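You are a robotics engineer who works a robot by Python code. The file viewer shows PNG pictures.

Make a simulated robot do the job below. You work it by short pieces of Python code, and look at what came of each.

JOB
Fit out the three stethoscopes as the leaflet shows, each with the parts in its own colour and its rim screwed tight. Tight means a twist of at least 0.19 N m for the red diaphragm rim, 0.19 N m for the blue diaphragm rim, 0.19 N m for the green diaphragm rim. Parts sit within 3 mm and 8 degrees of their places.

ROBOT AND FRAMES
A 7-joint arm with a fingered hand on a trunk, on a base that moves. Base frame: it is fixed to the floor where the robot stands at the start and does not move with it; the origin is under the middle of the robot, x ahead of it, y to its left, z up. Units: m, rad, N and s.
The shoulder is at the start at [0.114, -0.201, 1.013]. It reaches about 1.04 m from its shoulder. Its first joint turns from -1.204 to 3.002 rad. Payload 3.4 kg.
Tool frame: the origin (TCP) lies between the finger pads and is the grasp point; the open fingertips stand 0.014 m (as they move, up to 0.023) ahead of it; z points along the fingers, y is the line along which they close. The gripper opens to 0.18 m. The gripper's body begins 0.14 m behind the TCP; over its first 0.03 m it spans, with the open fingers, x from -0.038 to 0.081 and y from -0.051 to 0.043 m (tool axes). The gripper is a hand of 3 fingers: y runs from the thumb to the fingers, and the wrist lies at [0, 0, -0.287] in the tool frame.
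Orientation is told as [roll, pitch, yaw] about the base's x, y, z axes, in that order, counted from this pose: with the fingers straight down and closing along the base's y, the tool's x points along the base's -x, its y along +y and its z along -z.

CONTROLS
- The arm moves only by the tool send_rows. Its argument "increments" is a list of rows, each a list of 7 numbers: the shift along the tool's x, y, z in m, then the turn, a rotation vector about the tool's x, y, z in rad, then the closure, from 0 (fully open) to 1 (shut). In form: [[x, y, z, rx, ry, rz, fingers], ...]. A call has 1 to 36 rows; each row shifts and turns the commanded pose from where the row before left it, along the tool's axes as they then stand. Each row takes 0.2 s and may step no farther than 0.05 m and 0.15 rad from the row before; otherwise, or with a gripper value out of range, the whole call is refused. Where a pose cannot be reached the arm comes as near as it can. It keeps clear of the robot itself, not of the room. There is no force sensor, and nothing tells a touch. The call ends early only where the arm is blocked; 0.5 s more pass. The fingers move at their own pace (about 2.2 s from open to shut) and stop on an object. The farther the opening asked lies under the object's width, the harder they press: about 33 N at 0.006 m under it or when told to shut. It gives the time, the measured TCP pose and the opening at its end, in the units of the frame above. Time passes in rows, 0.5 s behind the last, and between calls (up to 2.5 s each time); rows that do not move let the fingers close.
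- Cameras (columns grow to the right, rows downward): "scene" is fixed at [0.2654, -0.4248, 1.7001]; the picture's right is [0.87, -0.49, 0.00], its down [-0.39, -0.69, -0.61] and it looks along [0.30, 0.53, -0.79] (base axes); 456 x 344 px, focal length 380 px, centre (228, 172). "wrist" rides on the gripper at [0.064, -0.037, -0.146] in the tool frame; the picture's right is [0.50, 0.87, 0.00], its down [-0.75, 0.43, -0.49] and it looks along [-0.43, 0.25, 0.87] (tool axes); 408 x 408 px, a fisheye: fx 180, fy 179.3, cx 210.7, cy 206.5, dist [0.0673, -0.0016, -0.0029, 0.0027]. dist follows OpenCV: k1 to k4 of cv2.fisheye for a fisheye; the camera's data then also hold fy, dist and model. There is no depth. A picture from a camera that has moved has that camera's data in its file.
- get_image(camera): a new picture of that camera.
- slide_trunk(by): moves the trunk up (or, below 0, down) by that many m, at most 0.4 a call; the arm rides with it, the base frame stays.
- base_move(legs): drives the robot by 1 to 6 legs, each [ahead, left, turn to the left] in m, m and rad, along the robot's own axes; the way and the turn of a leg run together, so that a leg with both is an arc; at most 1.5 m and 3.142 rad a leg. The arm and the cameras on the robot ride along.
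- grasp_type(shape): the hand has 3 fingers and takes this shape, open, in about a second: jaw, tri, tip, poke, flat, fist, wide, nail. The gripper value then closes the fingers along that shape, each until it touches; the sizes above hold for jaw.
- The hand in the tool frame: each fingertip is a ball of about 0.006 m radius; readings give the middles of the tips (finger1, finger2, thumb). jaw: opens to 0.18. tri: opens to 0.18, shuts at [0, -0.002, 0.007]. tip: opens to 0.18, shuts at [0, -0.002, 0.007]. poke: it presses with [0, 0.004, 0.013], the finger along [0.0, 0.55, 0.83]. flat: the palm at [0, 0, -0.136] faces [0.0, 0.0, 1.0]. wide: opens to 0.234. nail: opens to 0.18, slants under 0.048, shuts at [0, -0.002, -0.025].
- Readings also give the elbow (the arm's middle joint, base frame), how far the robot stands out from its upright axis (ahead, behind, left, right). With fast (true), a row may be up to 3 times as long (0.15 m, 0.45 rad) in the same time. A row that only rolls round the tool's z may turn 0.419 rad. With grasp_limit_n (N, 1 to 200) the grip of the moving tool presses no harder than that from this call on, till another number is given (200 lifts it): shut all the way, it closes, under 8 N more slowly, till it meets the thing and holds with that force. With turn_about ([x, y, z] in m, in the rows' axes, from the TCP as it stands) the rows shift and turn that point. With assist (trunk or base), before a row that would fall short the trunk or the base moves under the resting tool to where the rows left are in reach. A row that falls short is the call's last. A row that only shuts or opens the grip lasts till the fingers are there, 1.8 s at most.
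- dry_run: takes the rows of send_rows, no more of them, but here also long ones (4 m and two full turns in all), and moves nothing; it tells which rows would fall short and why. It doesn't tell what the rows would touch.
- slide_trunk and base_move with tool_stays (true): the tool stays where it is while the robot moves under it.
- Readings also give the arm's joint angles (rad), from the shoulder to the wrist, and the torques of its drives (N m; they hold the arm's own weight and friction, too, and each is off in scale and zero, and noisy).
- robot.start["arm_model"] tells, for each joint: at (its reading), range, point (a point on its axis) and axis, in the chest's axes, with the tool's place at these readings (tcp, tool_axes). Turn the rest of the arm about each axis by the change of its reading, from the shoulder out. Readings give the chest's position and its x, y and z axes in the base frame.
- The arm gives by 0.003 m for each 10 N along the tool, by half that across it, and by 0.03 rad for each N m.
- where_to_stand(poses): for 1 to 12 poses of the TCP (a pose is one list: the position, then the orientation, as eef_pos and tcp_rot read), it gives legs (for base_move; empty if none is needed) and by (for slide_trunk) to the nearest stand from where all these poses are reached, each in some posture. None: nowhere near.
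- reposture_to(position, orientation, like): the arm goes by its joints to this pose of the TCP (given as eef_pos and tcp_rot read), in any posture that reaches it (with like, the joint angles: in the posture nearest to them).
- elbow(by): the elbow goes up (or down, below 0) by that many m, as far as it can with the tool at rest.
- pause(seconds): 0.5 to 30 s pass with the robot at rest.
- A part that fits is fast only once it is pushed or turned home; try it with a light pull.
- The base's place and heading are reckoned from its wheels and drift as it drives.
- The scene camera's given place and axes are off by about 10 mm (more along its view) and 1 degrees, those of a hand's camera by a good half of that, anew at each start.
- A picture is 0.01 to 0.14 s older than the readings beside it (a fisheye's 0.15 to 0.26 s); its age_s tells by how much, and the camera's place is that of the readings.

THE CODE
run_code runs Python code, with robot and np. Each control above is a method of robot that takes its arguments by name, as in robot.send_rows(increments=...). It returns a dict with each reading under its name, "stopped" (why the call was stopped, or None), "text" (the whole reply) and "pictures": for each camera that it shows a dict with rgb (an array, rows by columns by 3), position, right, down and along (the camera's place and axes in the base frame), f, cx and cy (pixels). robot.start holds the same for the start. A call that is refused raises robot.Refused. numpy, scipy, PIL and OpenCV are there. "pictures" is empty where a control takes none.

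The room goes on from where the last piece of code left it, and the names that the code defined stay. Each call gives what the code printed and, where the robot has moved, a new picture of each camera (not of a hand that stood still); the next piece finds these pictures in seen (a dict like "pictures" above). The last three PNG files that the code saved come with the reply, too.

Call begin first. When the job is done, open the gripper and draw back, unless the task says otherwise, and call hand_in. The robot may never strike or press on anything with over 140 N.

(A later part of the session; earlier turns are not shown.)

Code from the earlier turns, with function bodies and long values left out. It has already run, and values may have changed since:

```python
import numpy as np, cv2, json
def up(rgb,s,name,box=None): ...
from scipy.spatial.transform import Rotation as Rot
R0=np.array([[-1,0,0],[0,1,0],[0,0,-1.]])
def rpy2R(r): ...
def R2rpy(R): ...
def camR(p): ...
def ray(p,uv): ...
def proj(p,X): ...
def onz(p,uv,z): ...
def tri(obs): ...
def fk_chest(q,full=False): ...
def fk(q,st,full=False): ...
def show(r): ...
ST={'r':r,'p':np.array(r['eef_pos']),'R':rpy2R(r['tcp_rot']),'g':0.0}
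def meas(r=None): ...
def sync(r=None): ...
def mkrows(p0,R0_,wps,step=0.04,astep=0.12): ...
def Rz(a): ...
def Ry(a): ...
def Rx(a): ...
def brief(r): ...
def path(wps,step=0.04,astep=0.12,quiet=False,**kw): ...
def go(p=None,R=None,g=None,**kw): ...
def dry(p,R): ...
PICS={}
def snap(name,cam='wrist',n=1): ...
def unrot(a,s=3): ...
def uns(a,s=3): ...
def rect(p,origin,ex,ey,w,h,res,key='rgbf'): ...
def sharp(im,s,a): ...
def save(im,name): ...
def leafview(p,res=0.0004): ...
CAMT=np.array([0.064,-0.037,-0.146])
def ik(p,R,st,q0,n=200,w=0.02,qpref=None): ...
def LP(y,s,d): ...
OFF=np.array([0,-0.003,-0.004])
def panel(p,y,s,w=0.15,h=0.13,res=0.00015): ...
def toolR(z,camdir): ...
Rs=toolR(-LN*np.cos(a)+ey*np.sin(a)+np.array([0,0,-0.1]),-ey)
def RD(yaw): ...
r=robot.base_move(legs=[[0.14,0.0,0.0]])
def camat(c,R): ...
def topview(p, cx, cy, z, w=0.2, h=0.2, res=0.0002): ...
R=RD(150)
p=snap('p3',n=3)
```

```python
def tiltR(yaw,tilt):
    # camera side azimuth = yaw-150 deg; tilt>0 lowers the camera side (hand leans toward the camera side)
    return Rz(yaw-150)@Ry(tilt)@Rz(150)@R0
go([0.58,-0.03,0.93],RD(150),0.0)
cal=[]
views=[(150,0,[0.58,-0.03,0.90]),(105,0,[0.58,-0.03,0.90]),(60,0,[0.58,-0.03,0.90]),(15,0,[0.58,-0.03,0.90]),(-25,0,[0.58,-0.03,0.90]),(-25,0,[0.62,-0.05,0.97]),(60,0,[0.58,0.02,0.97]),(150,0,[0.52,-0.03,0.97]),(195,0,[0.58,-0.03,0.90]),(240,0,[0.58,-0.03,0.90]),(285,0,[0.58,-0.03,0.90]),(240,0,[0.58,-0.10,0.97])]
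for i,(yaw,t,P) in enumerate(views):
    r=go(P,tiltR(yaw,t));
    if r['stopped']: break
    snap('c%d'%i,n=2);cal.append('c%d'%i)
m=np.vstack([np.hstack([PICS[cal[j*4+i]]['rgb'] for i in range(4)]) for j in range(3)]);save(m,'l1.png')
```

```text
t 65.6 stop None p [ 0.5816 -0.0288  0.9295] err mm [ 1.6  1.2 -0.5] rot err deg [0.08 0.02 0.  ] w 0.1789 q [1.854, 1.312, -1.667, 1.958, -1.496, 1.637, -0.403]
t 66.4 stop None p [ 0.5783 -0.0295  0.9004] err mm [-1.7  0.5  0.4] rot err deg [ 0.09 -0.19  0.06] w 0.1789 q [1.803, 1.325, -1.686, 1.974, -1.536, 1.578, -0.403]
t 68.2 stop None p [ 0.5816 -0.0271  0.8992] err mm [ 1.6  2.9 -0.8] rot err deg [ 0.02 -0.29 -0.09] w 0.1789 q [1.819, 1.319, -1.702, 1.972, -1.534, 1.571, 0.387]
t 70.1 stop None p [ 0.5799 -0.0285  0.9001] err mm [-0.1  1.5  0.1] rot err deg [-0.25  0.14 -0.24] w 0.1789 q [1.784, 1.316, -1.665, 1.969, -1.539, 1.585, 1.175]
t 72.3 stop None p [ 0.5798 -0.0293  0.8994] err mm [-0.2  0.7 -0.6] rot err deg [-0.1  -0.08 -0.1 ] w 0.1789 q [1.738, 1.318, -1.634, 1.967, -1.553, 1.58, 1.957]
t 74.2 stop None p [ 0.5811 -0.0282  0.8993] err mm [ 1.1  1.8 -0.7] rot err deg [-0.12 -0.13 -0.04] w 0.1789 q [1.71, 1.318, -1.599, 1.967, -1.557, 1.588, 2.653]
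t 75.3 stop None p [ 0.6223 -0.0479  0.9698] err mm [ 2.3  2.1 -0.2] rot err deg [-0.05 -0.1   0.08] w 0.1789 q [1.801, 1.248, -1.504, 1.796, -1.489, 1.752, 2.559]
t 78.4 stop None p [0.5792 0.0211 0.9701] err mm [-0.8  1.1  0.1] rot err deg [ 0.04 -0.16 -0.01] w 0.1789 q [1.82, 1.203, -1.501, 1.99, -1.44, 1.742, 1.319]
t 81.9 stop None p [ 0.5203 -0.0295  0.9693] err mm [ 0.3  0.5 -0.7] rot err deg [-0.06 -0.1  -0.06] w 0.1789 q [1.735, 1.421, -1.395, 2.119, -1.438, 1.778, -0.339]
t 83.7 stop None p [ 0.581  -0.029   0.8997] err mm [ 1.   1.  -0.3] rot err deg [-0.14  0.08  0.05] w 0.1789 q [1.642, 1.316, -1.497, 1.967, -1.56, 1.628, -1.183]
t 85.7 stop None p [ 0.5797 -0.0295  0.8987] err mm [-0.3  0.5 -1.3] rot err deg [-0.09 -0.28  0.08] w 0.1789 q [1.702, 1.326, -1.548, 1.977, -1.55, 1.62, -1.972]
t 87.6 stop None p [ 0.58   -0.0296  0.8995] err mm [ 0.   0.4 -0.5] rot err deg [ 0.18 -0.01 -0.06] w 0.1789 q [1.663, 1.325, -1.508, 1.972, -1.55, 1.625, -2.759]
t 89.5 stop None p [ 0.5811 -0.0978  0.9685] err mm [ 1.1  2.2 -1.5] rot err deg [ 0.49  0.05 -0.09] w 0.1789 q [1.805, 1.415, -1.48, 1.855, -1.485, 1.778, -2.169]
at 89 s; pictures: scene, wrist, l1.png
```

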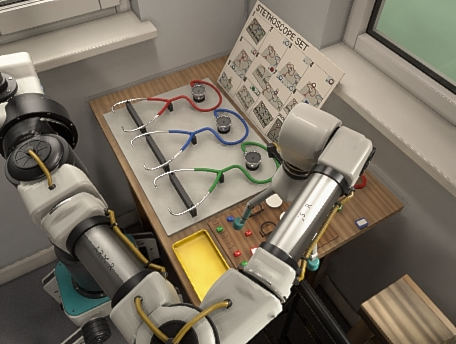

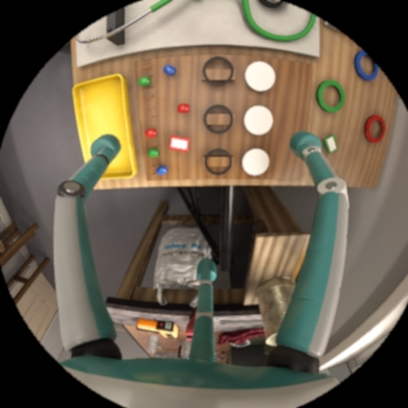

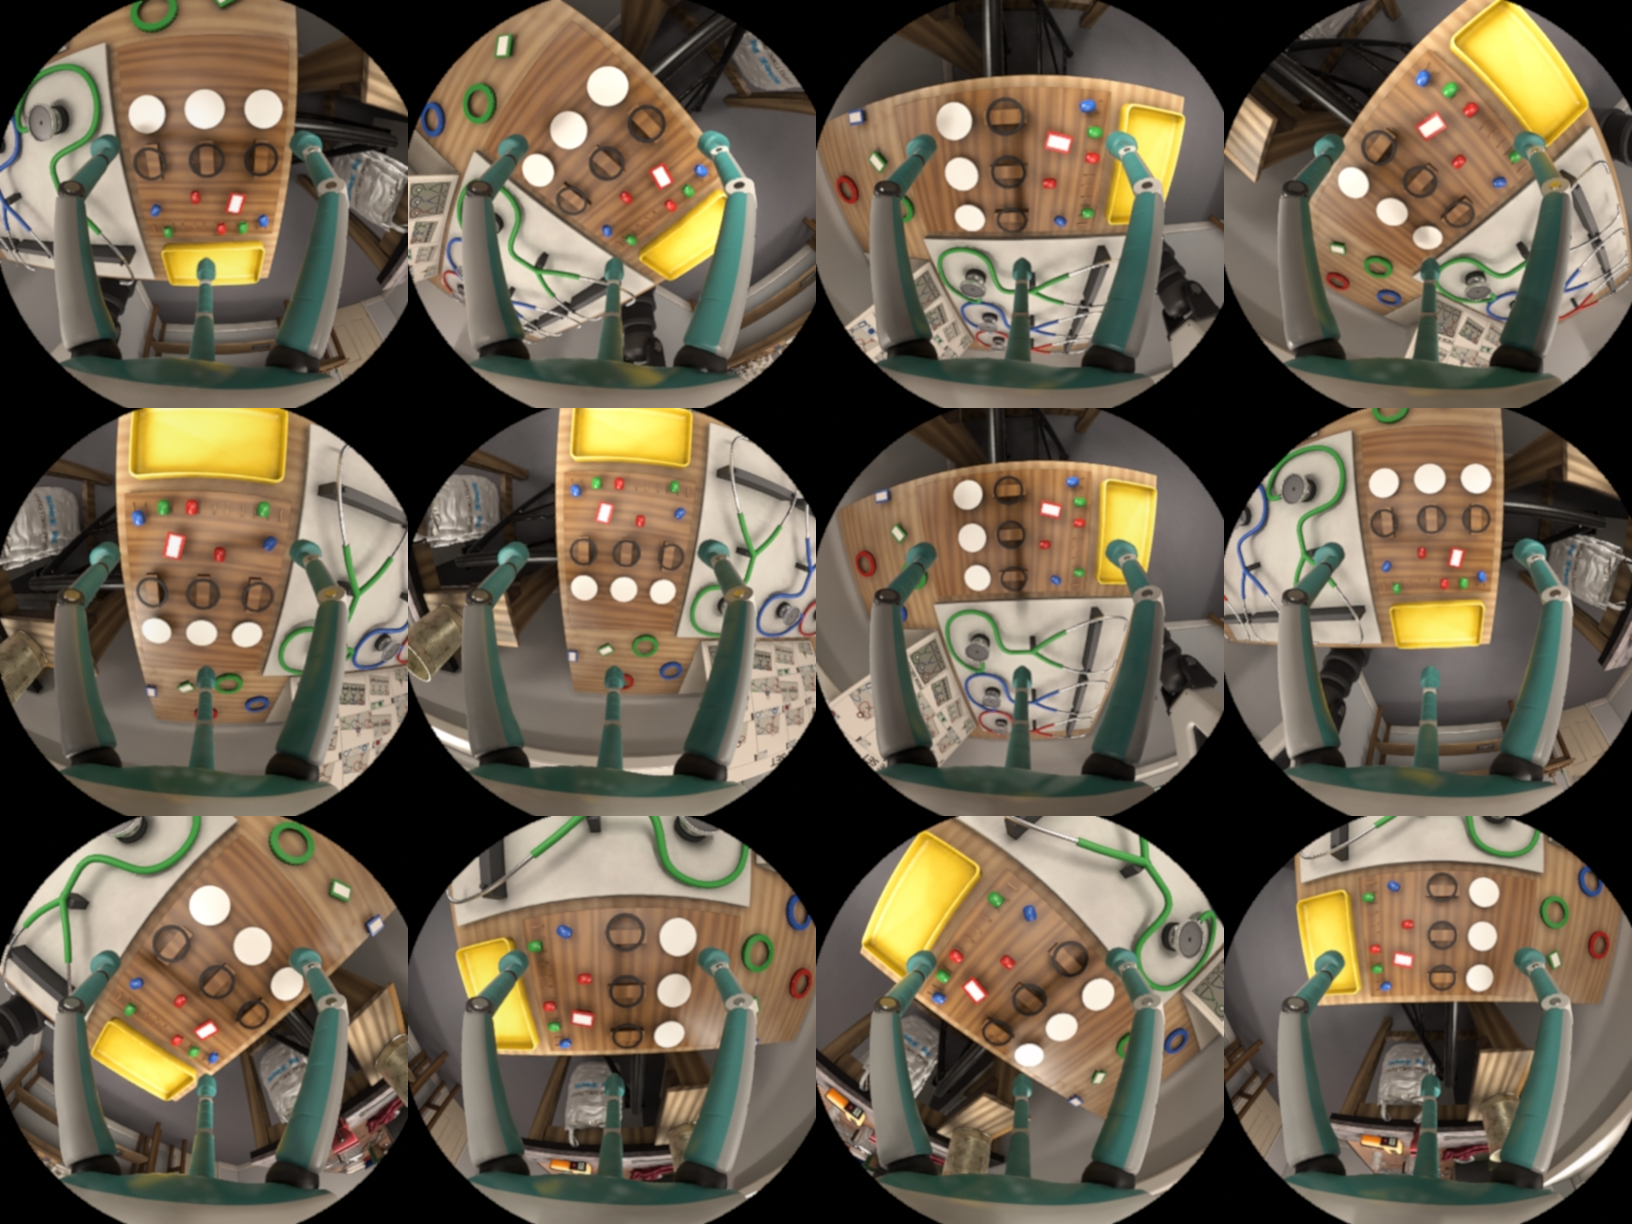

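```python
go([0.58,-0.03,0.95],RD(150),1.0)
r=go([0.46,-0.04,0.93],tiltR(150,35))
print(dry([0.45,-0.08,0.865],tiltR(150,40)))
r=go([0.45,-0.08,0.865],tiltR(150,40));p=snap('t1',n=3);up(p['rgb'],4,'l1.png',(50,0,360,200))
r=go([0.45,0.0,0.865],tiltR(150,40));p=snap('t2',n=3);up(p['rgb'],4,'l2.png',(50,0,360,200))
go([0.52,0.0,0.92],tiltR(60,20))
r=go([0.52,0.01,0.865],tiltR(60,45));p=snap('t3',n=3);up(p['rgb'],4,'l3.png',(50,0,360,200))
```

```text
t 92.8 stop None p [ 0.5797 -0.0294  0.9494] err mm [-0.3  0.6 -0.6] rot err deg [ 0.1  -0.06  0.11] w 0.0819 q [1.719, 1.311, -1.454, 1.957, -1.496, 1.724, -0.4]
t 94.9 stop None p [ 0.4609 -0.0397  0.9299] err mm [ 0.9  0.3 -0.1] rot err deg [ 0.13 -0.15  0.03] w 0.0117 q [1.674, 1.253, -1.635, 1.836, -1.234, 2.016, -0.396]
every row is in reach
fingertips at the last pose, as now bent (base frame): [[0.45, -0.087, 0.856], [0.435, -0.08, 0.868], [0.449, -0.07, 0.855]]
t 96.2 stop None p [ 0.4514 -0.0796  0.8663] err mm [1.4 0.4 1.3] rot err deg [-0.   -0.02 -0.05] w 0.0001 q [1.555, 1.269, -1.705, 1.719, -1.33, 1.969, -0.56]
t 98.2 stop None p [ 0.4507 -0.0002  0.8659] err mm [ 0.7 -0.2  0.9] rot err deg [-0.   -0.02  0.06] w 0.0001 q [1.56, 1.143, -1.721, 1.808, -1.239, 1.894, -0.347]
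t 102.3 stop None p [0.5198 0.0005 0.9199] err mm [-0.2  0.5 -0.1] rot err deg [ 0.02  0.11 -0.07] w 0.0001 q [1.621, 1.576, -1.517, 2.066, -1.262, 1.421, 0.99]
t 103.6 stop None p [0.5201 0.0117 0.8661] err mm [0.1 1.7 1.1] rot err deg [ 0.18  0.05 -0.17] w 0.0001 q [1.426, 1.658, -1.738, 1.895, -0.829, 1.119, 0.412]
at 104 s; pictures: scene, wrist, l1.png, l2.png, l3.png
```

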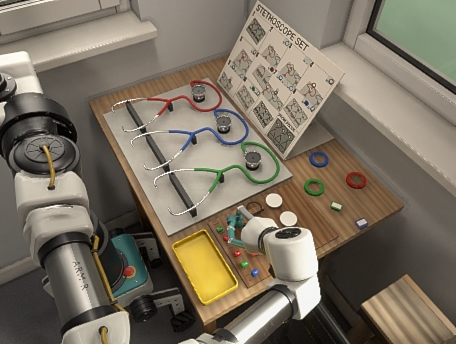

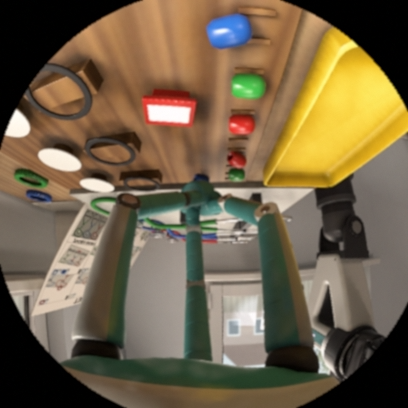

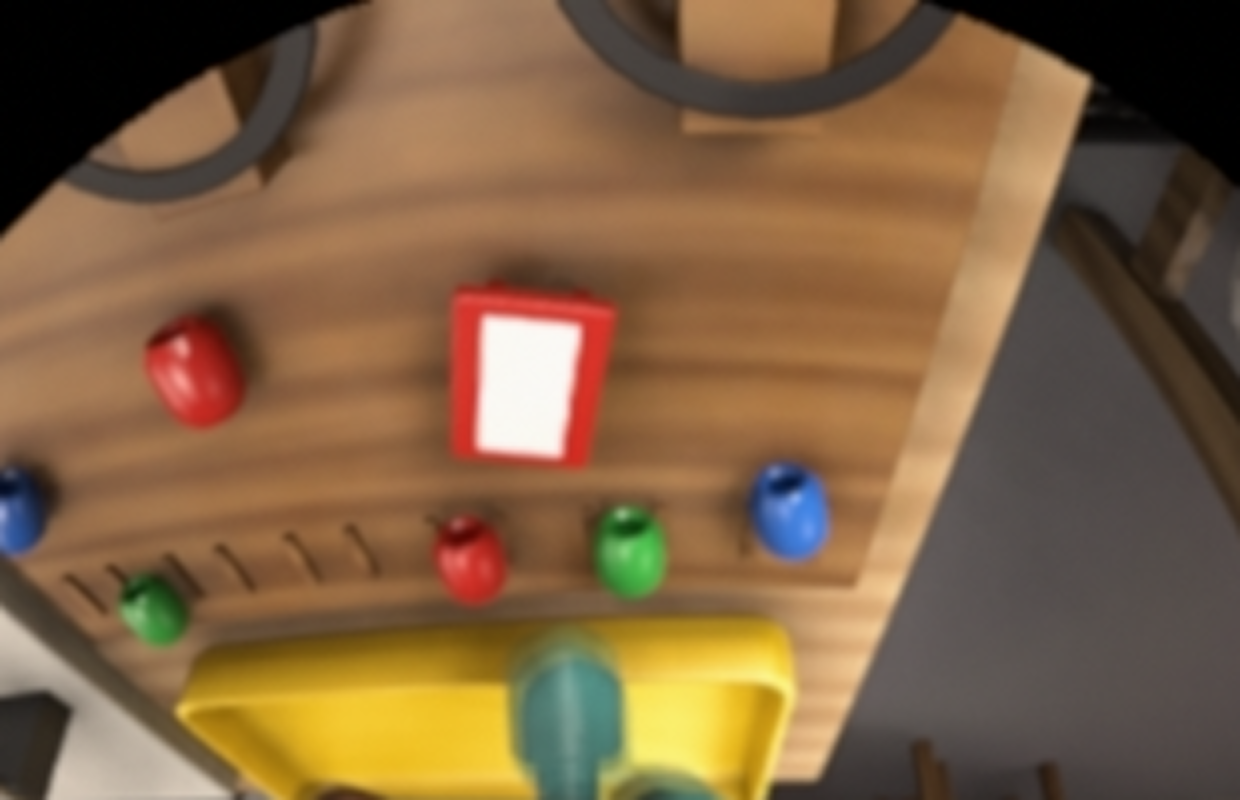

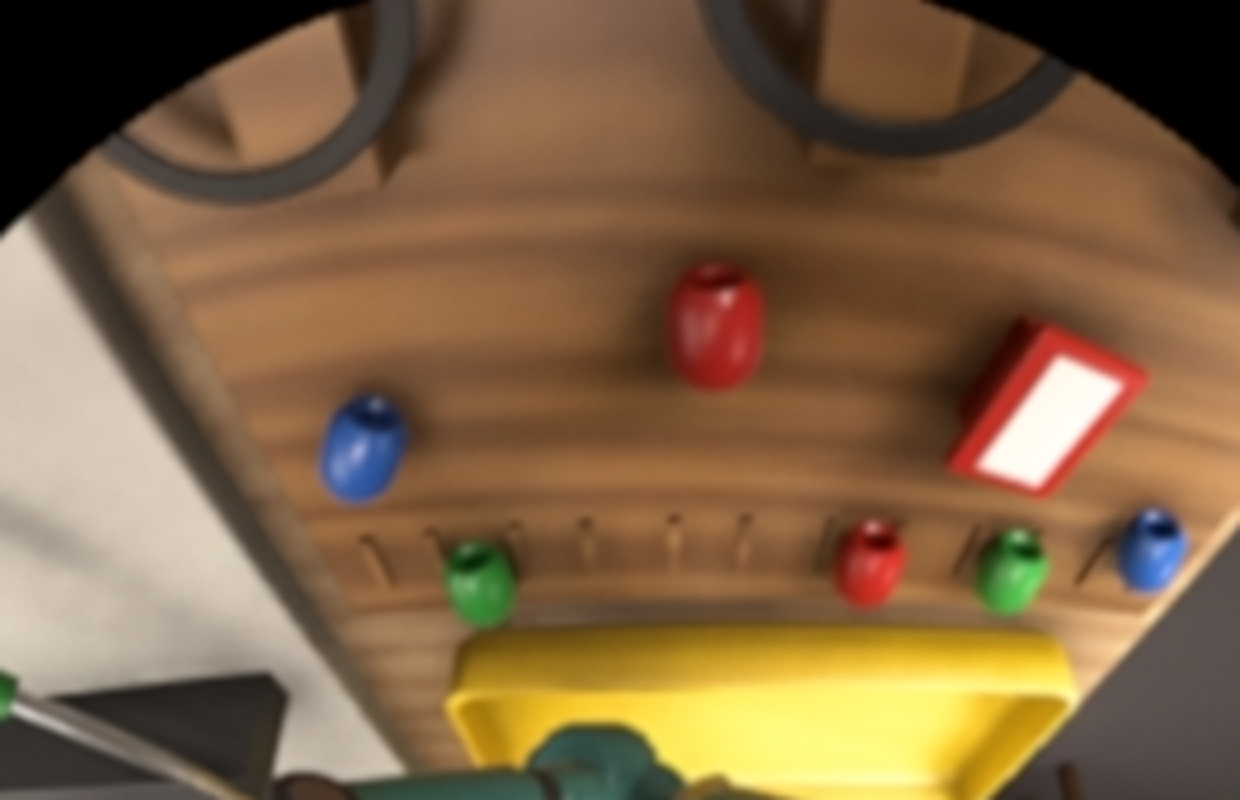

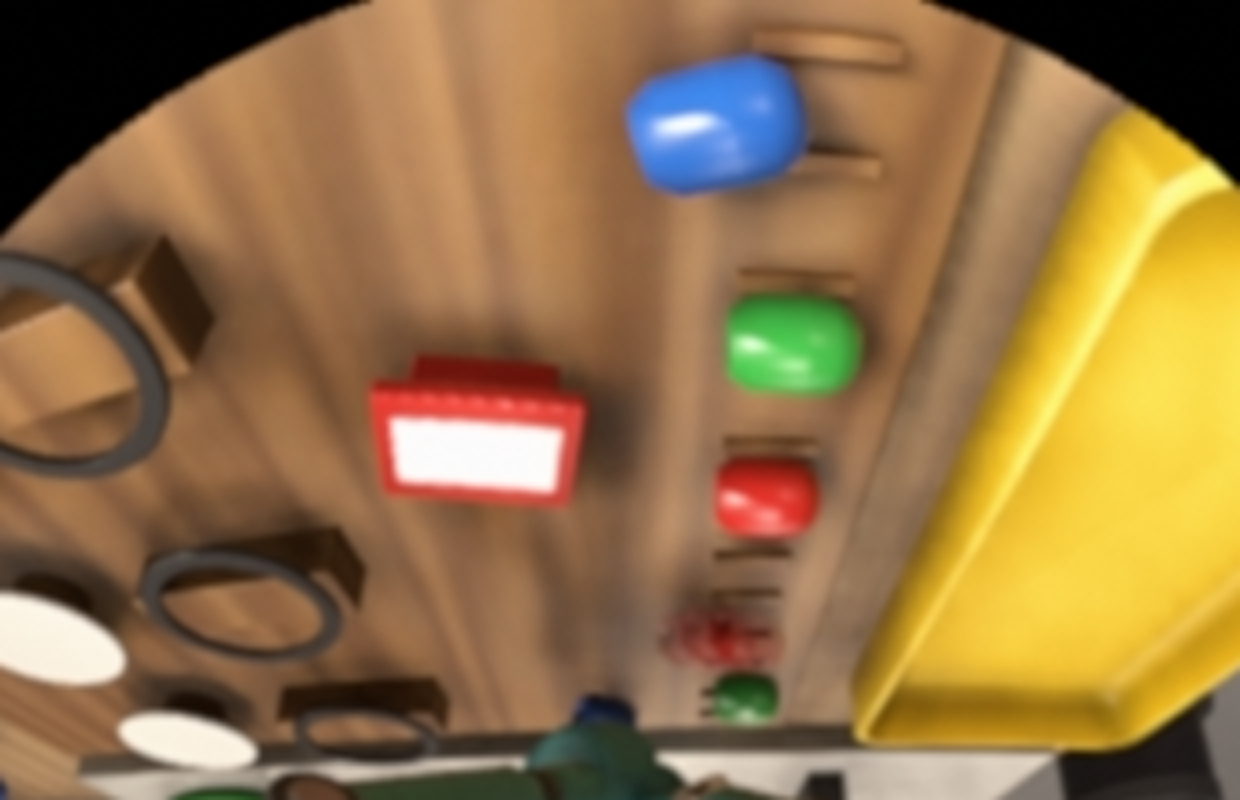

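```python
print(ST['r']['fingertips'])
for k in ('t1','t2','t3'):
    st=PICS[k]['st'];print(k,st['fingertips'],np.array(st['eef_pos'])+np.array(st['fingertips'])@rpy2R(st['tcp_rot']).T)
p=snap('t3b');up(p['rgb'],3,'l1.png')
go([0.52,0.01,0.93])
go([0.52,-0.03,0.93],RD(150),0.0)
go([0.48,-0.03,0.90],RD(150),0.0)
p=snap('t4',n=2);save(sharp(topview(p,0.52,-0.04,0.81,0.28,0.22,0.00025),5,1),'l3.png')
```

```text
[[-0.0158, 0.0015, 0.0023], [-0.0023, -0.0135, 0.0055], [-0.0005, 0.0053, 0.005]]
t1 [[-0.0453, -0.0112, -0.023], [0.0262, -0.0266, -0.0172], [-0.0003, 0.0288, -0.011]] [[ 0.4404 -0.0472  0.9055]
 [ 0.49   -0.0697  0.8564]
 [ 0.4472 -0.1044  0.8841]]
t2 [[-0.0158, 0.0015, 0.0023], [-0.0023, -0.0135, 0.0055], [-0.0005, 0.0053, 0.005]] [[ 0.4382  0.0064  0.8734]
 [ 0.4508  0.0126  0.8586]
 [ 0.4451 -0.0045  0.864 ]]
t3 [[-0.0158, 0.0015, 0.0023], [-0.0023, -0.0135, 0.0055], [-0.0005, 0.0053, 0.005]] [[0.5267 0.0235 0.8747]
 [0.5329 0.0122 0.8588]
 [0.5158 0.0174 0.8648]]
t 107.9 stop None p [0.521  0.0115 0.9307] err mm [1.  1.5 0.7] rot err deg [-0.05  0.12 -0.13] w 0.0001 q [1.485, 1.696, -1.599, 1.936, -0.826, 1.253, 0.55]
t 111.3 stop None p [ 0.5194 -0.0288  0.9297] err mm [-0.6  1.2 -0.3] rot err deg [ 0.21  0.01 -0.17] w 0.1786 q [1.607, 1.443, -1.342, 2.145, -1.491, 1.716, -0.34]
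t 112.2 stop None p [ 0.4807 -0.0294  0.9013] err mm [0.7 0.6 1.3] rot err deg [ 0.17 -0.16 -0.11] w 0.1786 q [1.548, 1.539, -1.367, 2.265, -1.527, 1.637, -0.321]
at 112 s; pictures: scene, wrist, l1.png, l3.png
```

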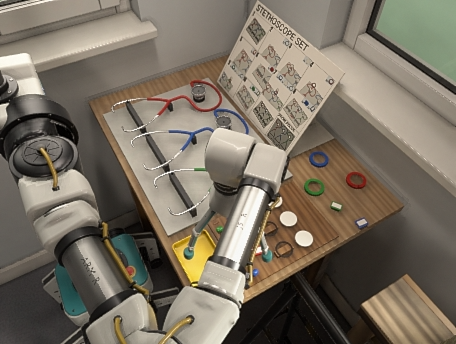

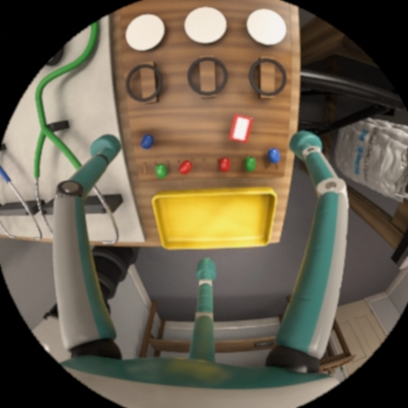

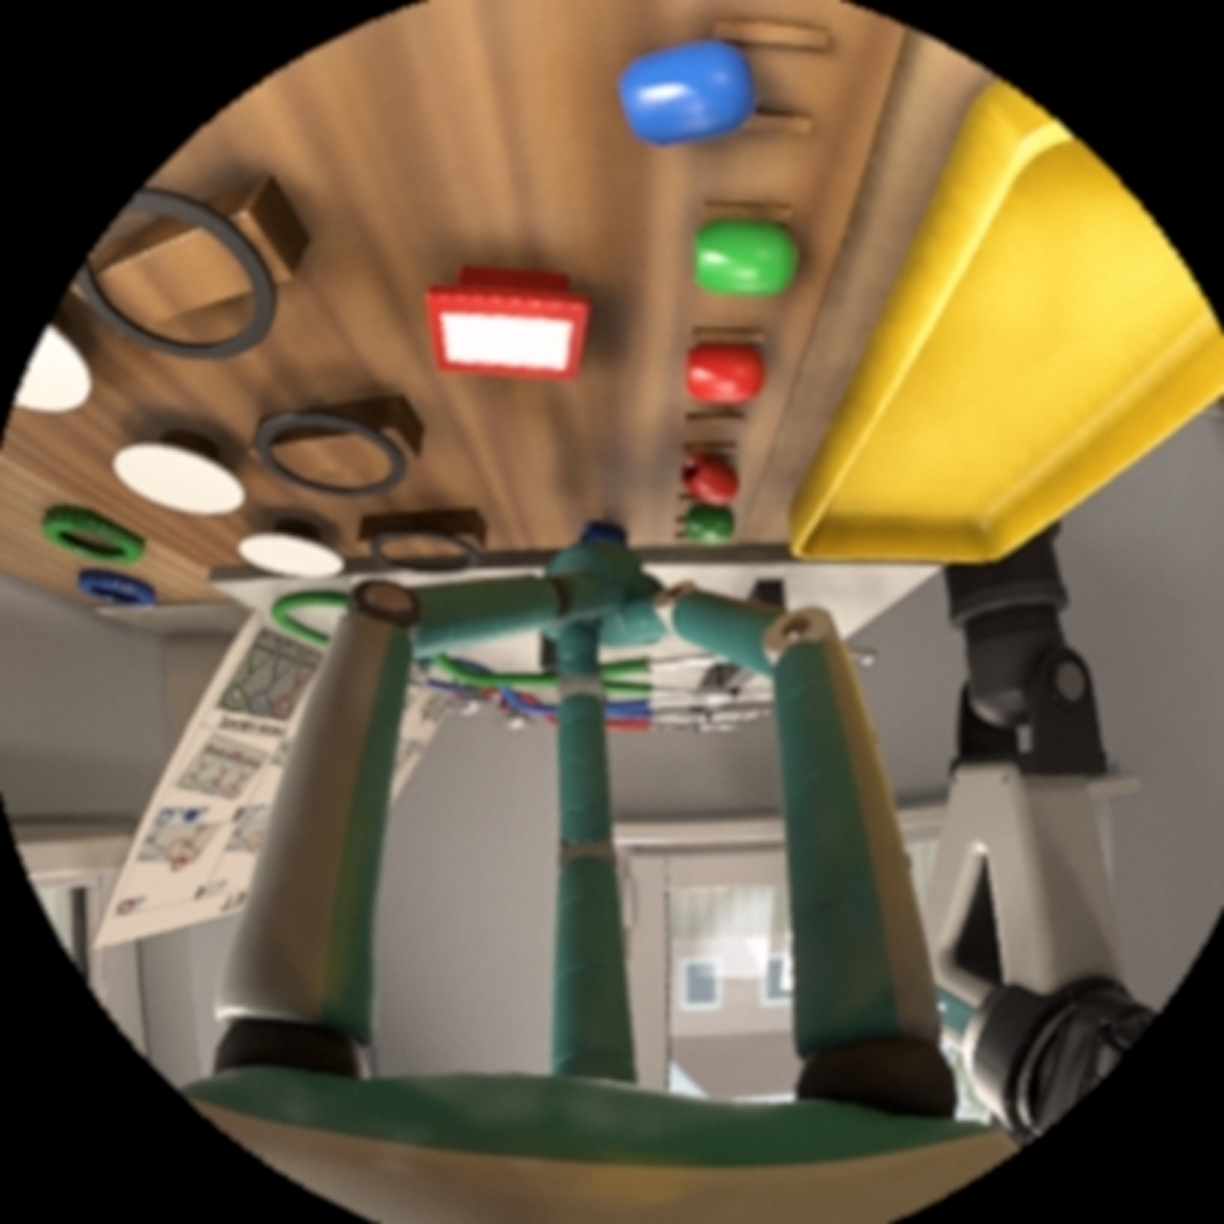

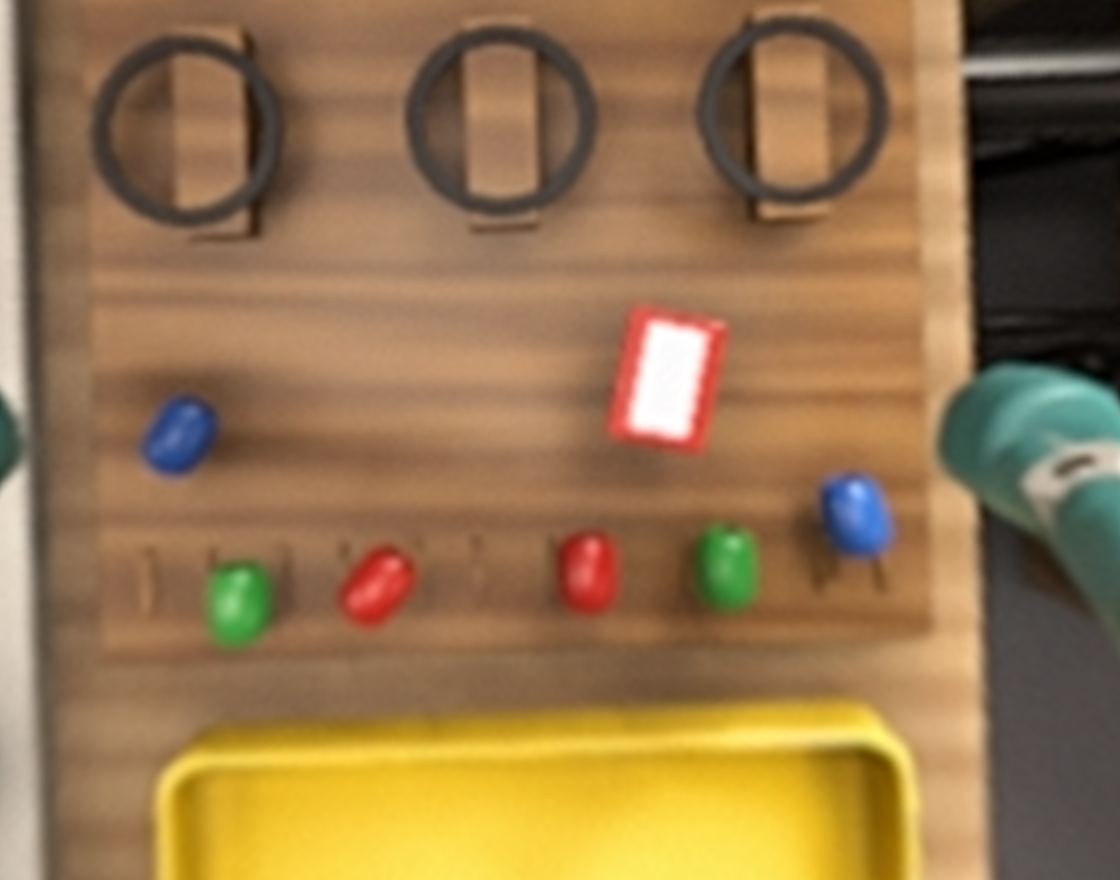

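```python
from scipy.optimize import least_squares
def tv2w(u,v,cx,cy,z,w=0.28,h=0.22,res=0.00025): return np.array([cx+h/2-(v+.5)*res,cy+w/2-(u+.5)*res,z])
FE={'tipB1':('b',tv2w(172,420,.52,-.04,.81)),'tipG1':('g',tv2w(232,588,.52,-.04,.81)),'tipR2':('r',tv2w(587,558,.52,-.04,.81)),'tipG2':('g',tv2w(727,553,.52,-.04,.81)),'tipB2':('b',tv2w(857,500,.52,-.04,.81)),
'tagR':('w',tv2w(666,358,.52,-.04,.815)),'d1':('d',tv2w(192,375,.64,-.04,.825)),'d2':('d',tv2w(486,365,.64,-.04,.825)),'d3':('d',tv2w(779,355,.64,-.04,.825))}
def colscore(im,c):
    r,g,b=im[...,0],im[...,1],im[...,2];s=r+g+b+30
    if c=='b': return (b-r)/s
    if c=='g': return (g-r)/s
    if c=='r': return (r-1.6*g)/s
    return np.minimum(np.minimum(r,g),b)/255
def feat(p,X,c,dbg=False):
    if c in 'dw': ex=np.array([0,-1.,0]);ey_=np.array([-1.,0,0]);w=0.08 if c=='d' else 0.05
    else:
        d=X-p['position'];d/=np.linalg.norm(d);ex=np.cross(d,[0.01,0.3,1]);ex/=np.linalg.norm(ex);ey_=np.cross(d,ex);w=0.045
    res=0.00025;o=X-ex*w/2-ey_*w/2
    uv=proj(p,X)
    if np.hypot(uv[0]-210,uv[1]-206)>195: return None
    im=rect(p,o,ex,ey_,w,w,res);s=colscore(im,c);n=s.shape[0]
    yy,xx=np.mgrid[:n,:n];rr=np.hypot(xx-n/2,yy-n/2)*res
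    hi=np.percentile(s[rr<(0.012 if c=='d' else 0.008)],85);lo=np.median(s[rr>w*0.42])
    if hi-lo<0.12: return None
    m=(s>(hi+lo)/2).astype(np.uint8);k,lab,stt,cen=cv2.connectedComponentsWithStats(m)
    if k<2: return None
    j=1+np.argmin([np.hypot(*(cen[i]-n/2))+(1000 if stt[i,4]<300 else 0) for i in range(1,k)])
    x,y,ww,hh,a=stt[j]
    if x==0 or y==0 or x+ww==n or y+hh==n: return None
    pts=np.argwhere(lab==j)[:,::-1].astype(np.int32);h=cv2.convexHull(pts);M=cv2.moments(h)
    if a/M['m00']<(0.97 if c=='d' else 0.8): return None
    cx,cy=M['m10']/M['m00'],M['m01']/M['m00']
    return proj(p,o+ex*(cx+.5)*res+ey_*(cy+.5)*res),M['m00']*res**2
names=cal+['p2','p3','t1','t2','t3b','t4']
for it in range(2):
    OBS=[]
    for f,(c,X) in FE.items():
        ob=[]
        for nme in names:
            if it==0 and nme[0]=='t': continue
            o=feat(PICS[nme],X,c)
            if o is not None: ob.append((nme,o[0],o[1]))
        am=np.median([o[2] for o in ob])
        ob=[o for o in ob if abs(o[2]/am-1)<(0.12 if c in 'dw' else 0.35)]
        Xn,e=tri([(PICS[o[0]],o[1]) for o in ob]);FE[f]=(c,Xn);OBS+=[(o[0],f,o[1]) for o in ob]
        if it: print(f,Xn,len(ob),'area',am*1e6,'rms',np.sqrt(np.mean(np.square(e))))
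for nme in ('c0','c5','t3b'):
    p=PICS[nme];print(p['tR'].T@(p['position']-p['tp']),(p['tR'].T@camR(p)).T)
```

```text
tipB1 [0.5266 0.0427 0.8326] 14 area 213.14062499999997 rms 3.3563904932020563
tipG1 [0.4881 0.0299 0.8328] 16 area 205.64062499999997 rms 3.1907581387500996
tipR2 [ 0.4939 -0.0504  0.8316] 17 area 222.70312499999997 rms 3.9236462633626896
tipG2 [ 0.4949 -0.0818  0.8315] 18 area 210.578125 rms 3.9336864248296264
tipB2 [ 0.5066 -0.1116  0.831 ] 18 area 224.515625 rms 4.1398470181074725
tagR [ 0.5389 -0.0685  0.8335] 12 area 357.25 rms 3.5394797169452272
d1 [0.6549 0.0369 0.8339] 14 area 1521.8125 rms 3.5939930042065624
d2 [ 0.6564 -0.0296  0.8362] 15 area 1535.5937499999998 rms 3.7083689136869866
d3 [ 0.6594 -0.0958  0.8334] 13 area 1521.5312499999998 rms 3.6187014245444455
[ 0.0649 -0.0369 -0.1424] [[ 0.4991  0.8665 -0.0023]
 [-0.7548  0.4335 -0.4923]
 [-0.4256  0.2475  0.8704]]
[ 0.0638 -0.0379 -0.1451] [[ 0.5006  0.8658 -0.0022]
 [-0.7537  0.4346 -0.4928]
 [-0.4257  0.2484  0.8702]]
[ 0.0659 -0.0373 -0.1453] [[ 0.5001  0.8659 -0.0001]
 [-0.755   0.4359 -0.4899]
 [-0.4241  0.2451  0.8718]]
at 112 s; pictures: none, as the robot has not moved
```

```python
def orth(M):
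    u,_,v=np.linalg.svd(M);return u@v
CR0=orth(np.array([[0.5,0.866,0],[-0.7545,0.4356,-0.4908],[-0.425,0.2454,0.8713]]).T)
def setpose(p,pos,Rc):
    q=dict(p);q['position']=pos;q['right'],q['down'],q['along']=Rc.T;return q
def corr(p,x,src='cam',dv=None):
    if src=='cam': pos=p['position'];Rc=orth(camR(p))
    else: pos=p['tp']+p['tR']@CAMT;Rc=p['tR']@CR0
    pos=pos+Rc@x[:3];Rc=Rc@Rot.from_rotvec(x[3:6]).as_matrix()
    if dv is not None: pos=pos+dv[:3];Rc=Rot.from_rotvec(dv[3:]).as_matrix()@Rc
    q=setpose(p,pos,Rc)
    if len(x)>6: q['f']=p['f']*(1+x[6]);q['fy']=p['fy']*(1+x[6]);q['cx']=p['cx']+x[7]*100;q['cy']=p['cy']+x[8]*100
    return q
fn=list(FE)
def BA(src,nx=6,perview=False,sp=0.0007,sr=0.002):
    vs=sorted(set(o[0] for o in OBS))
    def res(z,split=False):
        x=z[:nx];X=z[nx:nx+3*len(fn)].reshape(-1,3);dv=z[nx+3*len(fn):].reshape(-1,6)
        cs={v:corr(PICS[v],x,src,dv[i] if perview else None) for i,v in enumerate(vs)}
        e=np.concatenate([proj(cs[v],X[fn.index(f)])-uv for v,f,uv in OBS])
        if split: return e,dv
        return np.r_[e/0.3,(dv/np.array([sp]*3+[sr]*3)).ravel()]
    z0=np.r_[np.zeros(nx),np.concatenate([FE[f][1] for f in fn]),np.zeros(6*len(vs) if perview else 0)]
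    s=least_squares(res,z0,loss='soft_l1',f_scale=2,x_scale=0.001)
    e,dv=res(s.x,True);cov=np.linalg.inv(s.jac.T@s.jac)
    print(src,nx,perview,'rms',np.sqrt(np.mean(e**2)),'x',s.x[:nx],'sd',np.sqrt(np.diag(cov))[:nx])
    if perview: print(' dv sd',dv.std(0))
    return s.x[:nx],s.x[nx:nx+3*len(fn)].reshape(-1,3),dict(zip(vs,dv))
for src in ('cam','tcp'):
    BA(src);BA(src,9)
    x,X,dv=BA(src,6,True);print(X)
x9=BA('cam',9,True)
```

```text
cam 6 False rms 0.7157867424256165 x [ 0.0053  0.0013 -0.0034 -0.0023  0.005   0.0054] sd [0.0002 0.0004 0.0002 0.0012 0.0007 0.0008]
cam 9 False rms 0.7137316221494855 x [ 0.0052  0.0007 -0.0025  0.0069 -0.0017  0.0048 -0.0028 -0.0124 -0.0202] sd [0.0002 0.0005 0.0005 0.0056 0.0047 0.001  0.0022 0.0087 0.0115]
cam 6 True rms 0.12826364336842186 x [ 0.0059  0.0029 -0.0038  0.0017  0.001   0.0088] sd [0.0004 0.0007 0.0007 0.0017 0.0023 0.0027]
 dv sd [0.0005 0.0004 0.0009 0.0008 0.0012 0.0079]
[[ 0.5245  0.0425  0.8331]
 [ 0.4857  0.0288  0.8329]
 [ 0.492  -0.0521  0.8328]
 [ 0.4931 -0.0842  0.8331]
 [ 0.505  -0.1144  0.833 ]
 [ 0.5373 -0.0698  0.8394]
 [ 0.6549  0.0359  0.8375]
 [ 0.6565 -0.0307  0.8384]
 [ 0.6583 -0.0973  0.8385]]
tcp 6 False rms 0.7722517363953585 x [ 0.0055 -0.0002 -0.0027 -0.0084  0.0056 -0.0011] sd [0.0002 0.0004 0.0002 0.0012 0.0008 0.0009]
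tcp 9 False rms 0.7770765508075089 x [ 0.0055 -0.0004 -0.004  -0.006   0.0082 -0.0013  0.0069  0.0045 -0.0033] sd [0.0002 0.0005 0.0006 0.0057 0.0046 0.001  0.0024 0.0088 0.0123]
tcp 6 True rms 0.1259691124819101 x [ 0.0054  0.0023 -0.0035 -0.0016  0.0039  0.0048] sd [0.0004 0.0007 0.0007 0.0017 0.0023 0.0027]
 dv sd [0.0006 0.0005 0.0006 0.0009 0.0013 0.0081]
[[ 0.5245  0.0431  0.8344]
 [ 0.4858  0.0292  0.8343]
 [ 0.4924 -0.0516  0.834 ]
 [ 0.4936 -0.0838  0.8343]
 [ 0.5057 -0.1139  0.8341]
 [ 0.5378 -0.0691  0.8406]
 [ 0.6548  0.0371  0.8389]
 [ 0.6567 -0.0295  0.8399]
 [ 0.6589 -0.096   0.8398]]
cam 9 True rms 0.12780136662023803 x [ 0.0058  0.0027 -0.0034  0.0034 -0.0004  0.0091 -0.0024 -0.0032 -0.0045] sd [0.0006 0.0009 0.001  0.0064 0.0053 0.0028 0.0045 0.0116 0.0153]
 dv sd [0.0005 0.0004 0.0009 0.0008 0.0012 0.0079]
at 112 s; pictures: none, as the robot has not moved
```

```python
x,X,dv=BA('tcp',6,True,0.001,0.01)
for v in names:
    p=PICS[v];d=dv[v];c=corr(p,x,'tcp');
    # express as error of the TCP pose
    dp=d[:3]+np.cross(d[3:],p['tp']-c['position'])
    print(v,'q7 %.2f'%p['st']['joint angles'][6],'dTCP mm',np.round(dp*1000,1),'rot(tool) deg',np.round(np.degrees(p['tR'].T@d[3:]),2),' cam-vs-tcp',np.round(1000*(p['position']-p['tp']-p['tR']@CAMT),1),np.round(np.degrees(Rot.from_matrix(CR0@(p['tR'].T@orth(camR(p))).T).as_rotvec()),2))
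```

```text
tcp 6 True rms 0.08958188495263389 x [ 0.0055  0.0027 -0.0037 -0.0009  0.0053  0.0015] sd [0.0006 0.0009 0.0012 0.0031 0.0049 0.006 ]
 dv sd [0.0003 0.0002 0.0007 0.0025 0.0031 0.0095]
c0 q7 -0.40 dTCP mm [ 0.1 -0.4  0.1] rot(tool) deg [-0.09  0.05  0.1 ]  cam-vs-tcp [ 0.7 -0.6 -3.6] [ 0.16  0.02 -0.06]
c1 q7 0.39 dTCP mm [-1.1 -0.6  0.7] rot(tool) deg [-0.05 -0.13 -0.9 ]  cam-vs-tcp [-2.4 -2.2 -0.2] [ 0.03  0.14 -0.1 ]
c2 q7 1.18 dTCP mm [ 0.1  0.5 -1.1] rot(tool) deg [ 0.23 -0.28 -1.04]  cam-vs-tcp [ 0.7 -1.1 -2.3] [0.01 0.25 0.03]
c3 q7 1.96 dTCP mm [ 1.  -0.1 -0.3] rot(tool) deg [ 0.14 -0.05  0.03]  cam-vs-tcp [ 1.4 -0.4 -2.8] [ 0.02  0.14 -0.05]
c4 q7 2.65 dTCP mm [-0.8 -0.5  0.5] rot(tool) deg [ 0.21  0.12 -0.11]  cam-vs-tcp [-1.1 -1.2 -0.6] [0.08 0.11 0.12]
c5 q7 2.56 dTCP mm [-0.3  0.5 -1.2] rot(tool) deg [-0.05  0.13  0.  ]  cam-vs-tcp [-0.2 -0.9 -0.9] [0.18 0.05 0.04]
c6 q7 1.32 dTCP mm [-0.2  0.4  0.3] rot(tool) deg [-0.11 -0.04  0.1 ]  cam-vs-tcp [ 0.8 -0.4 -2.4] [-0.05 -0.01  0.06]
c7 q7 -0.34 dTCP mm [-0.1  0.3  0.3] rot(tool) deg [-0.01 -0.02  0.26]  cam-vs-tcp [ 0.   0.3 -2. ] [0.12 0.19 0.05]
c8 q7 -1.18 dTCP mm [-1.4  0.5  0.4] rot(tool) deg [-0.07 -0.2   0.98]  cam-vs-tcp [-0.4 -1.1 -2.3] [ 0.09  0.19 -0.1 ]
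c9 q7 -1.97 dTCP mm [ 0.1 -0.3  0.8] rot(tool) deg [-0.1  -0.09  0.12]  cam-vs-tcp [-0.3 -0.6  0.1] [-0.04  0.17  0.09]
c10 q7 -2.76 dTCP mm [ 0.3  0.2 -0.3] rot(tool) deg [-0.3   0.09  0.69]  cam-vs-tcp [ 0.1  0.2 -1.4] [0.09 0.07 0.08]
c11 q7 -2.17 dTCP mm [ 0.3  0.3 -1. ] rot(tool) deg [ 0.37 -0.08 -1.38]  cam-vs-tcp [-1.4 -1.3 -2.1] [0.07 0.08 0.04]
p2 q7 -0.41 dTCP mm [-0.1 -0.9  1.4] rot(tool) deg [-0.11  0.17  0.06]  cam-vs-tcp [-0.7 -1.3 -0.5] [ 0.12 -0.   -0.03]
p3 q7 -0.36 dTCP mm [ 0.6  0.2 -0.1] rot(tool) deg [0.16 0.12 0.02]  cam-vs-tcp [ 0.3 -0.1 -0.9] [ 0.12 -0.04 -0.07]
t1 q7 -0.56 dTCP mm [-0.9 -1.   0.1] rot(tool) deg [-0.4  -0.06  0.16]  cam-vs-tcp [-2.4 -0.3 -2. ] [-0.02  0.05 -0.01]
t2 q7 -0.35 dTCP mm [-0.  1. -0.] rot(tool) deg [ 0.15 -0.07  0.18]  cam-vs-tcp [ 0.1  0.1 -1. ] [-0.04  0.15  0.1 ]
t3b q7 0.41 dTCP mm [-0.7 -0.5 -1. ] rot(tool) deg [-0.1   0.32  0.1 ]  cam-vs-tcp [-0.7 -0.7 -1.8] [-0.02 -0.06  0.01]
t4 q7 -0.32 dTCP mm [0.5 0.6 0.4] rot(tool) deg [ 0.14 -0.01  0.01]  cam-vs-tcp [-0.3  0.2 -3. ] [ 0.17  0.11 -0.08]
at 112 s; pictures: none, as the robot has not moved
```

```python
def snap(name,cam='wrist',n=2,wait=0.6):
    if wait:
        r=robot.pause(seconds=wait);ST['r']=r
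    ims=[]
    for i in range(n):
        r=robot.get_image(camera=cam);p=dict(r['pictures'][cam]);ims.append(p['rgb'].astype(np.float32))
    p['rgbf']=np.mean(ims,0);p['rgb']=np.clip(p['rgbf']+.5,0,255).astype(np.uint8);p['d01']=float(np.std(ims[0]-ims[-1]))
    p['tp'],p['tR']=meas();p['cmd']=(ST['p'].copy(),ST['R'].copy())
    p['st']={k:v for k,v in ST['r'].items() if k not in('pictures','text')}
    PICS[name]=p;return p
go([0.58,-0.03,0.97],RD(150),0.0)
ims=[]
for shape in ('jaw','tip','nail'):
    r=robot.grasp_type(shape=shape);ST['r']=r;ST['g']=0;row=[]
    for g in (0.5,0.7,0.8,0.9):
        r=go(g=g,quiet=True);p=snap('%s%d'%(shape,g*100));r=ST['r']
        print(shape,g,r['gripper_width'],r['fingertips'],round(p['d01'],2))
        row.append(cv2.resize(p['rgb'][120:280,100:320],None,fx=2,fy=2,interpolation=cv2.INTER_CUBIC))
    ims.append(np.hstack(row))
save(np.vstack(ims),'l1.png')
```

```text
t 113.7 stop None p [ 0.5803 -0.0294  0.9692] err mm [ 0.3  0.6 -0.8] rot err deg [ 0.16  0.04 -0.17] w 0.1786 q [1.761, 1.3, -1.408, 1.943, -1.461, 1.792, -0.391]
jaw 0.5 0.0894 [[0.0441, 0.0251, 0.0065], [-0.0441, 0.0256, 0.0076], [0.0, -0.0508, 0.007]] 2.34
jaw 0.7 0.054 [[0.0295, 0.0166, 0.0069], [-0.0292, 0.0175, 0.0083], [-0.0003, -0.0345, 0.0074]] 1.76
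jaw 0.8 0.0351 [[0.0214, 0.0115, 0.0081], [-0.0198, 0.0111, 0.0071], [0.0003, -0.0239, 0.0066]] 1.77
jaw 0.9 0.018 [[0.014, 0.0071, 0.0071], [-0.0132, 0.0081, 0.0069], [0.0003, -0.0152, 0.0064]] 2.88
tip 0.5 0.0894 [[0.0439, 0.0254, 0.007], [-0.0443, 0.0248, 0.0069], [0.0, -0.0515, 0.0072]] 5.85
tip 0.7 0.0532 [[0.029, 0.0168, 0.0084], [-0.0289, 0.0164, 0.0072], [0.0001, -0.0342, 0.0074]] 1.17
tip 0.8 0.0358 [[0.021, 0.012, 0.0069], [-0.0206, 0.0121, 0.0069], [0.0001, -0.0241, 0.0067]] 9.07
tip 0.9 0.017 [[0.0135, 0.0072, 0.0065], [-0.0131, 0.0082, 0.0071], [0.0, -0.0153, 0.0067]] 3.3
nail 0.5 0.0901 [[0.0442, 0.0265, 0.007], [-0.0443, 0.0256, 0.0069], [0.0003, -0.0508, 0.0086]] 1.06
nail 0.7 0.0541 [[0.0298, 0.0166, -0.0169], [-0.0289, 0.0164, -0.0163], [0.0004, -0.0329, -0.0168]] 5.23
nail 0.8 0.0359 [[0.0216, 0.0117, -0.0247], [-0.0204, 0.012, -0.0259], [0.0, -0.0239, -0.0252]] 1.17
nail 0.9 0.0185 [[0.0137, 0.0066, -0.0259], [-0.0124, 0.0085, -0.0252], [-0.0001, -0.0165, -0.0252]] 1.14
at 141 s; pictures: scene, wrist, l1.png
```

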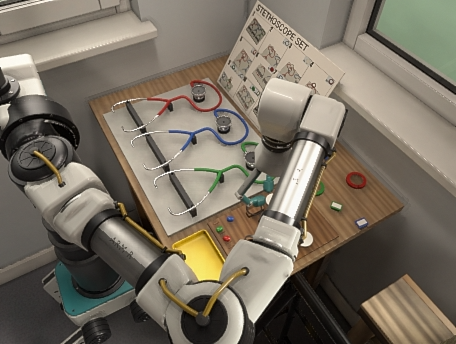

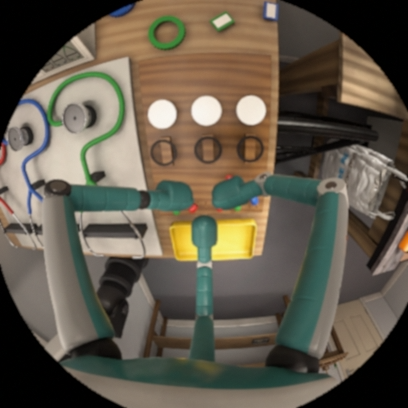

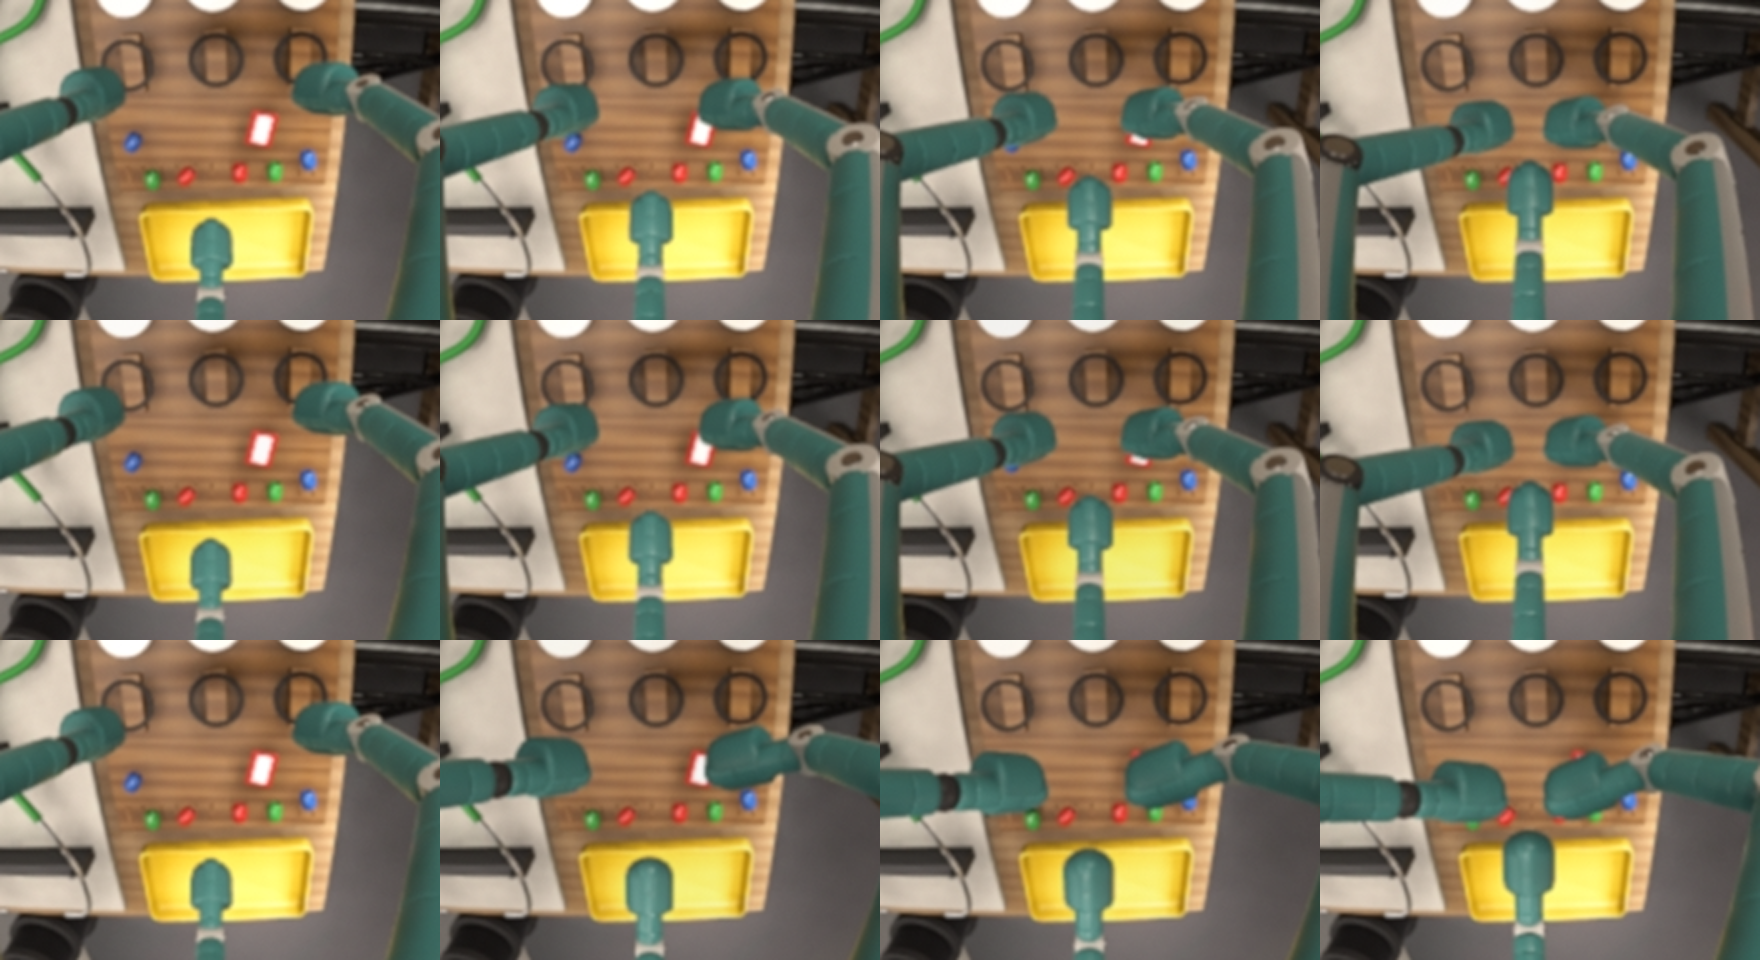

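```python
r=robot.grasp_type(shape='jaw');ST['r']=r;ST['g']=0
XC=np.array([0.0056,0.0026,-0.0036,0.0,0.003,0.005])
def C(nme):
    p=PICS[nme] if isinstance(nme,str) else nme
    return corr(p,XC,'cam')
go(g=0.5)
R=RD(150)
for nm,y in (('g',0.16),('b',0.335),('r',0.51)):
    go([0.60,y,0.95],R);p=snap('s1'+nm)
    go([0.45,y,0.95],R);p2=snap('s2'+nm)
    a=sharp(topview(C(p),0.66,y,0.865,0.2,0.2,0.0003),4,1);b=sharp(topview(C(p2),0.47,y,0.86,0.2,0.2,0.0003),4,1)
    save(np.hstack([a,b]),'l'+nm+'.png')
```

```text
t 143.7 stop None p [ 0.5801 -0.0295  0.969 ] err mm [ 0.1  0.5 -1. ] rot err deg [ 0.1  -0.06 -0.17] w 0.0889 q [1.759, 1.3, -1.408, 1.944, -1.461, 1.792, -0.389]
t 145.4 stop None p [0.5985 0.1605 0.9492] err mm [-1.5  0.5 -0.8] rot err deg [ 0.1  -0.06 -0.17] w 0.0894 q [1.724, 0.84, -1.431, 1.951, -1.475, 1.724, 0.073]
t 147.3 stop None p [0.4501 0.1599 0.9503] err mm [ 0.1 -0.1  0.3] rot err deg [ 0.22 -0.19 -0.17] w 0.0894 q [1.737, 0.929, -1.388, 2.386, -1.377, 1.705, 0.426]
t 150.2 stop None p [0.5989 0.3359 0.9501] err mm [-1.1  0.9  0.1] rot err deg [ 0.15 -0.09 -0.17] w 0.0894 q [1.744, 0.382, -1.463, 1.751, -1.484, 1.691, 0.328]
t 152.2 stop None p [0.4535 0.3356 0.9485] err mm [ 3.5  0.6 -1.5] rot err deg [ 0.22 -0.19 -0.17] w 0.0894 q [1.752, 0.342, -1.447, 2.135, -1.428, 1.658, 0.757]
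t 155.0 stop None p [0.6018 0.511  0.9496] err mm [ 1.8  1.  -0.4] rot err deg [ 0.15 -0.09 -0.17] w 0.0894 q [1.761, -0.065, -1.494, 1.335, -1.501, 1.66, 0.36]
t 157.0 stop None p [0.4492 0.5093 0.9486] err mm [-0.8 -0.7 -1.4] rot err deg [ 0.12 -0.14 -0.17] w 0.0894 q [1.773, -0.113, -1.471, 1.705, -1.461, 1.644, 0.78]
at 158 s; pictures: scene, wrist, lg.png, lb.png, lr.png
```

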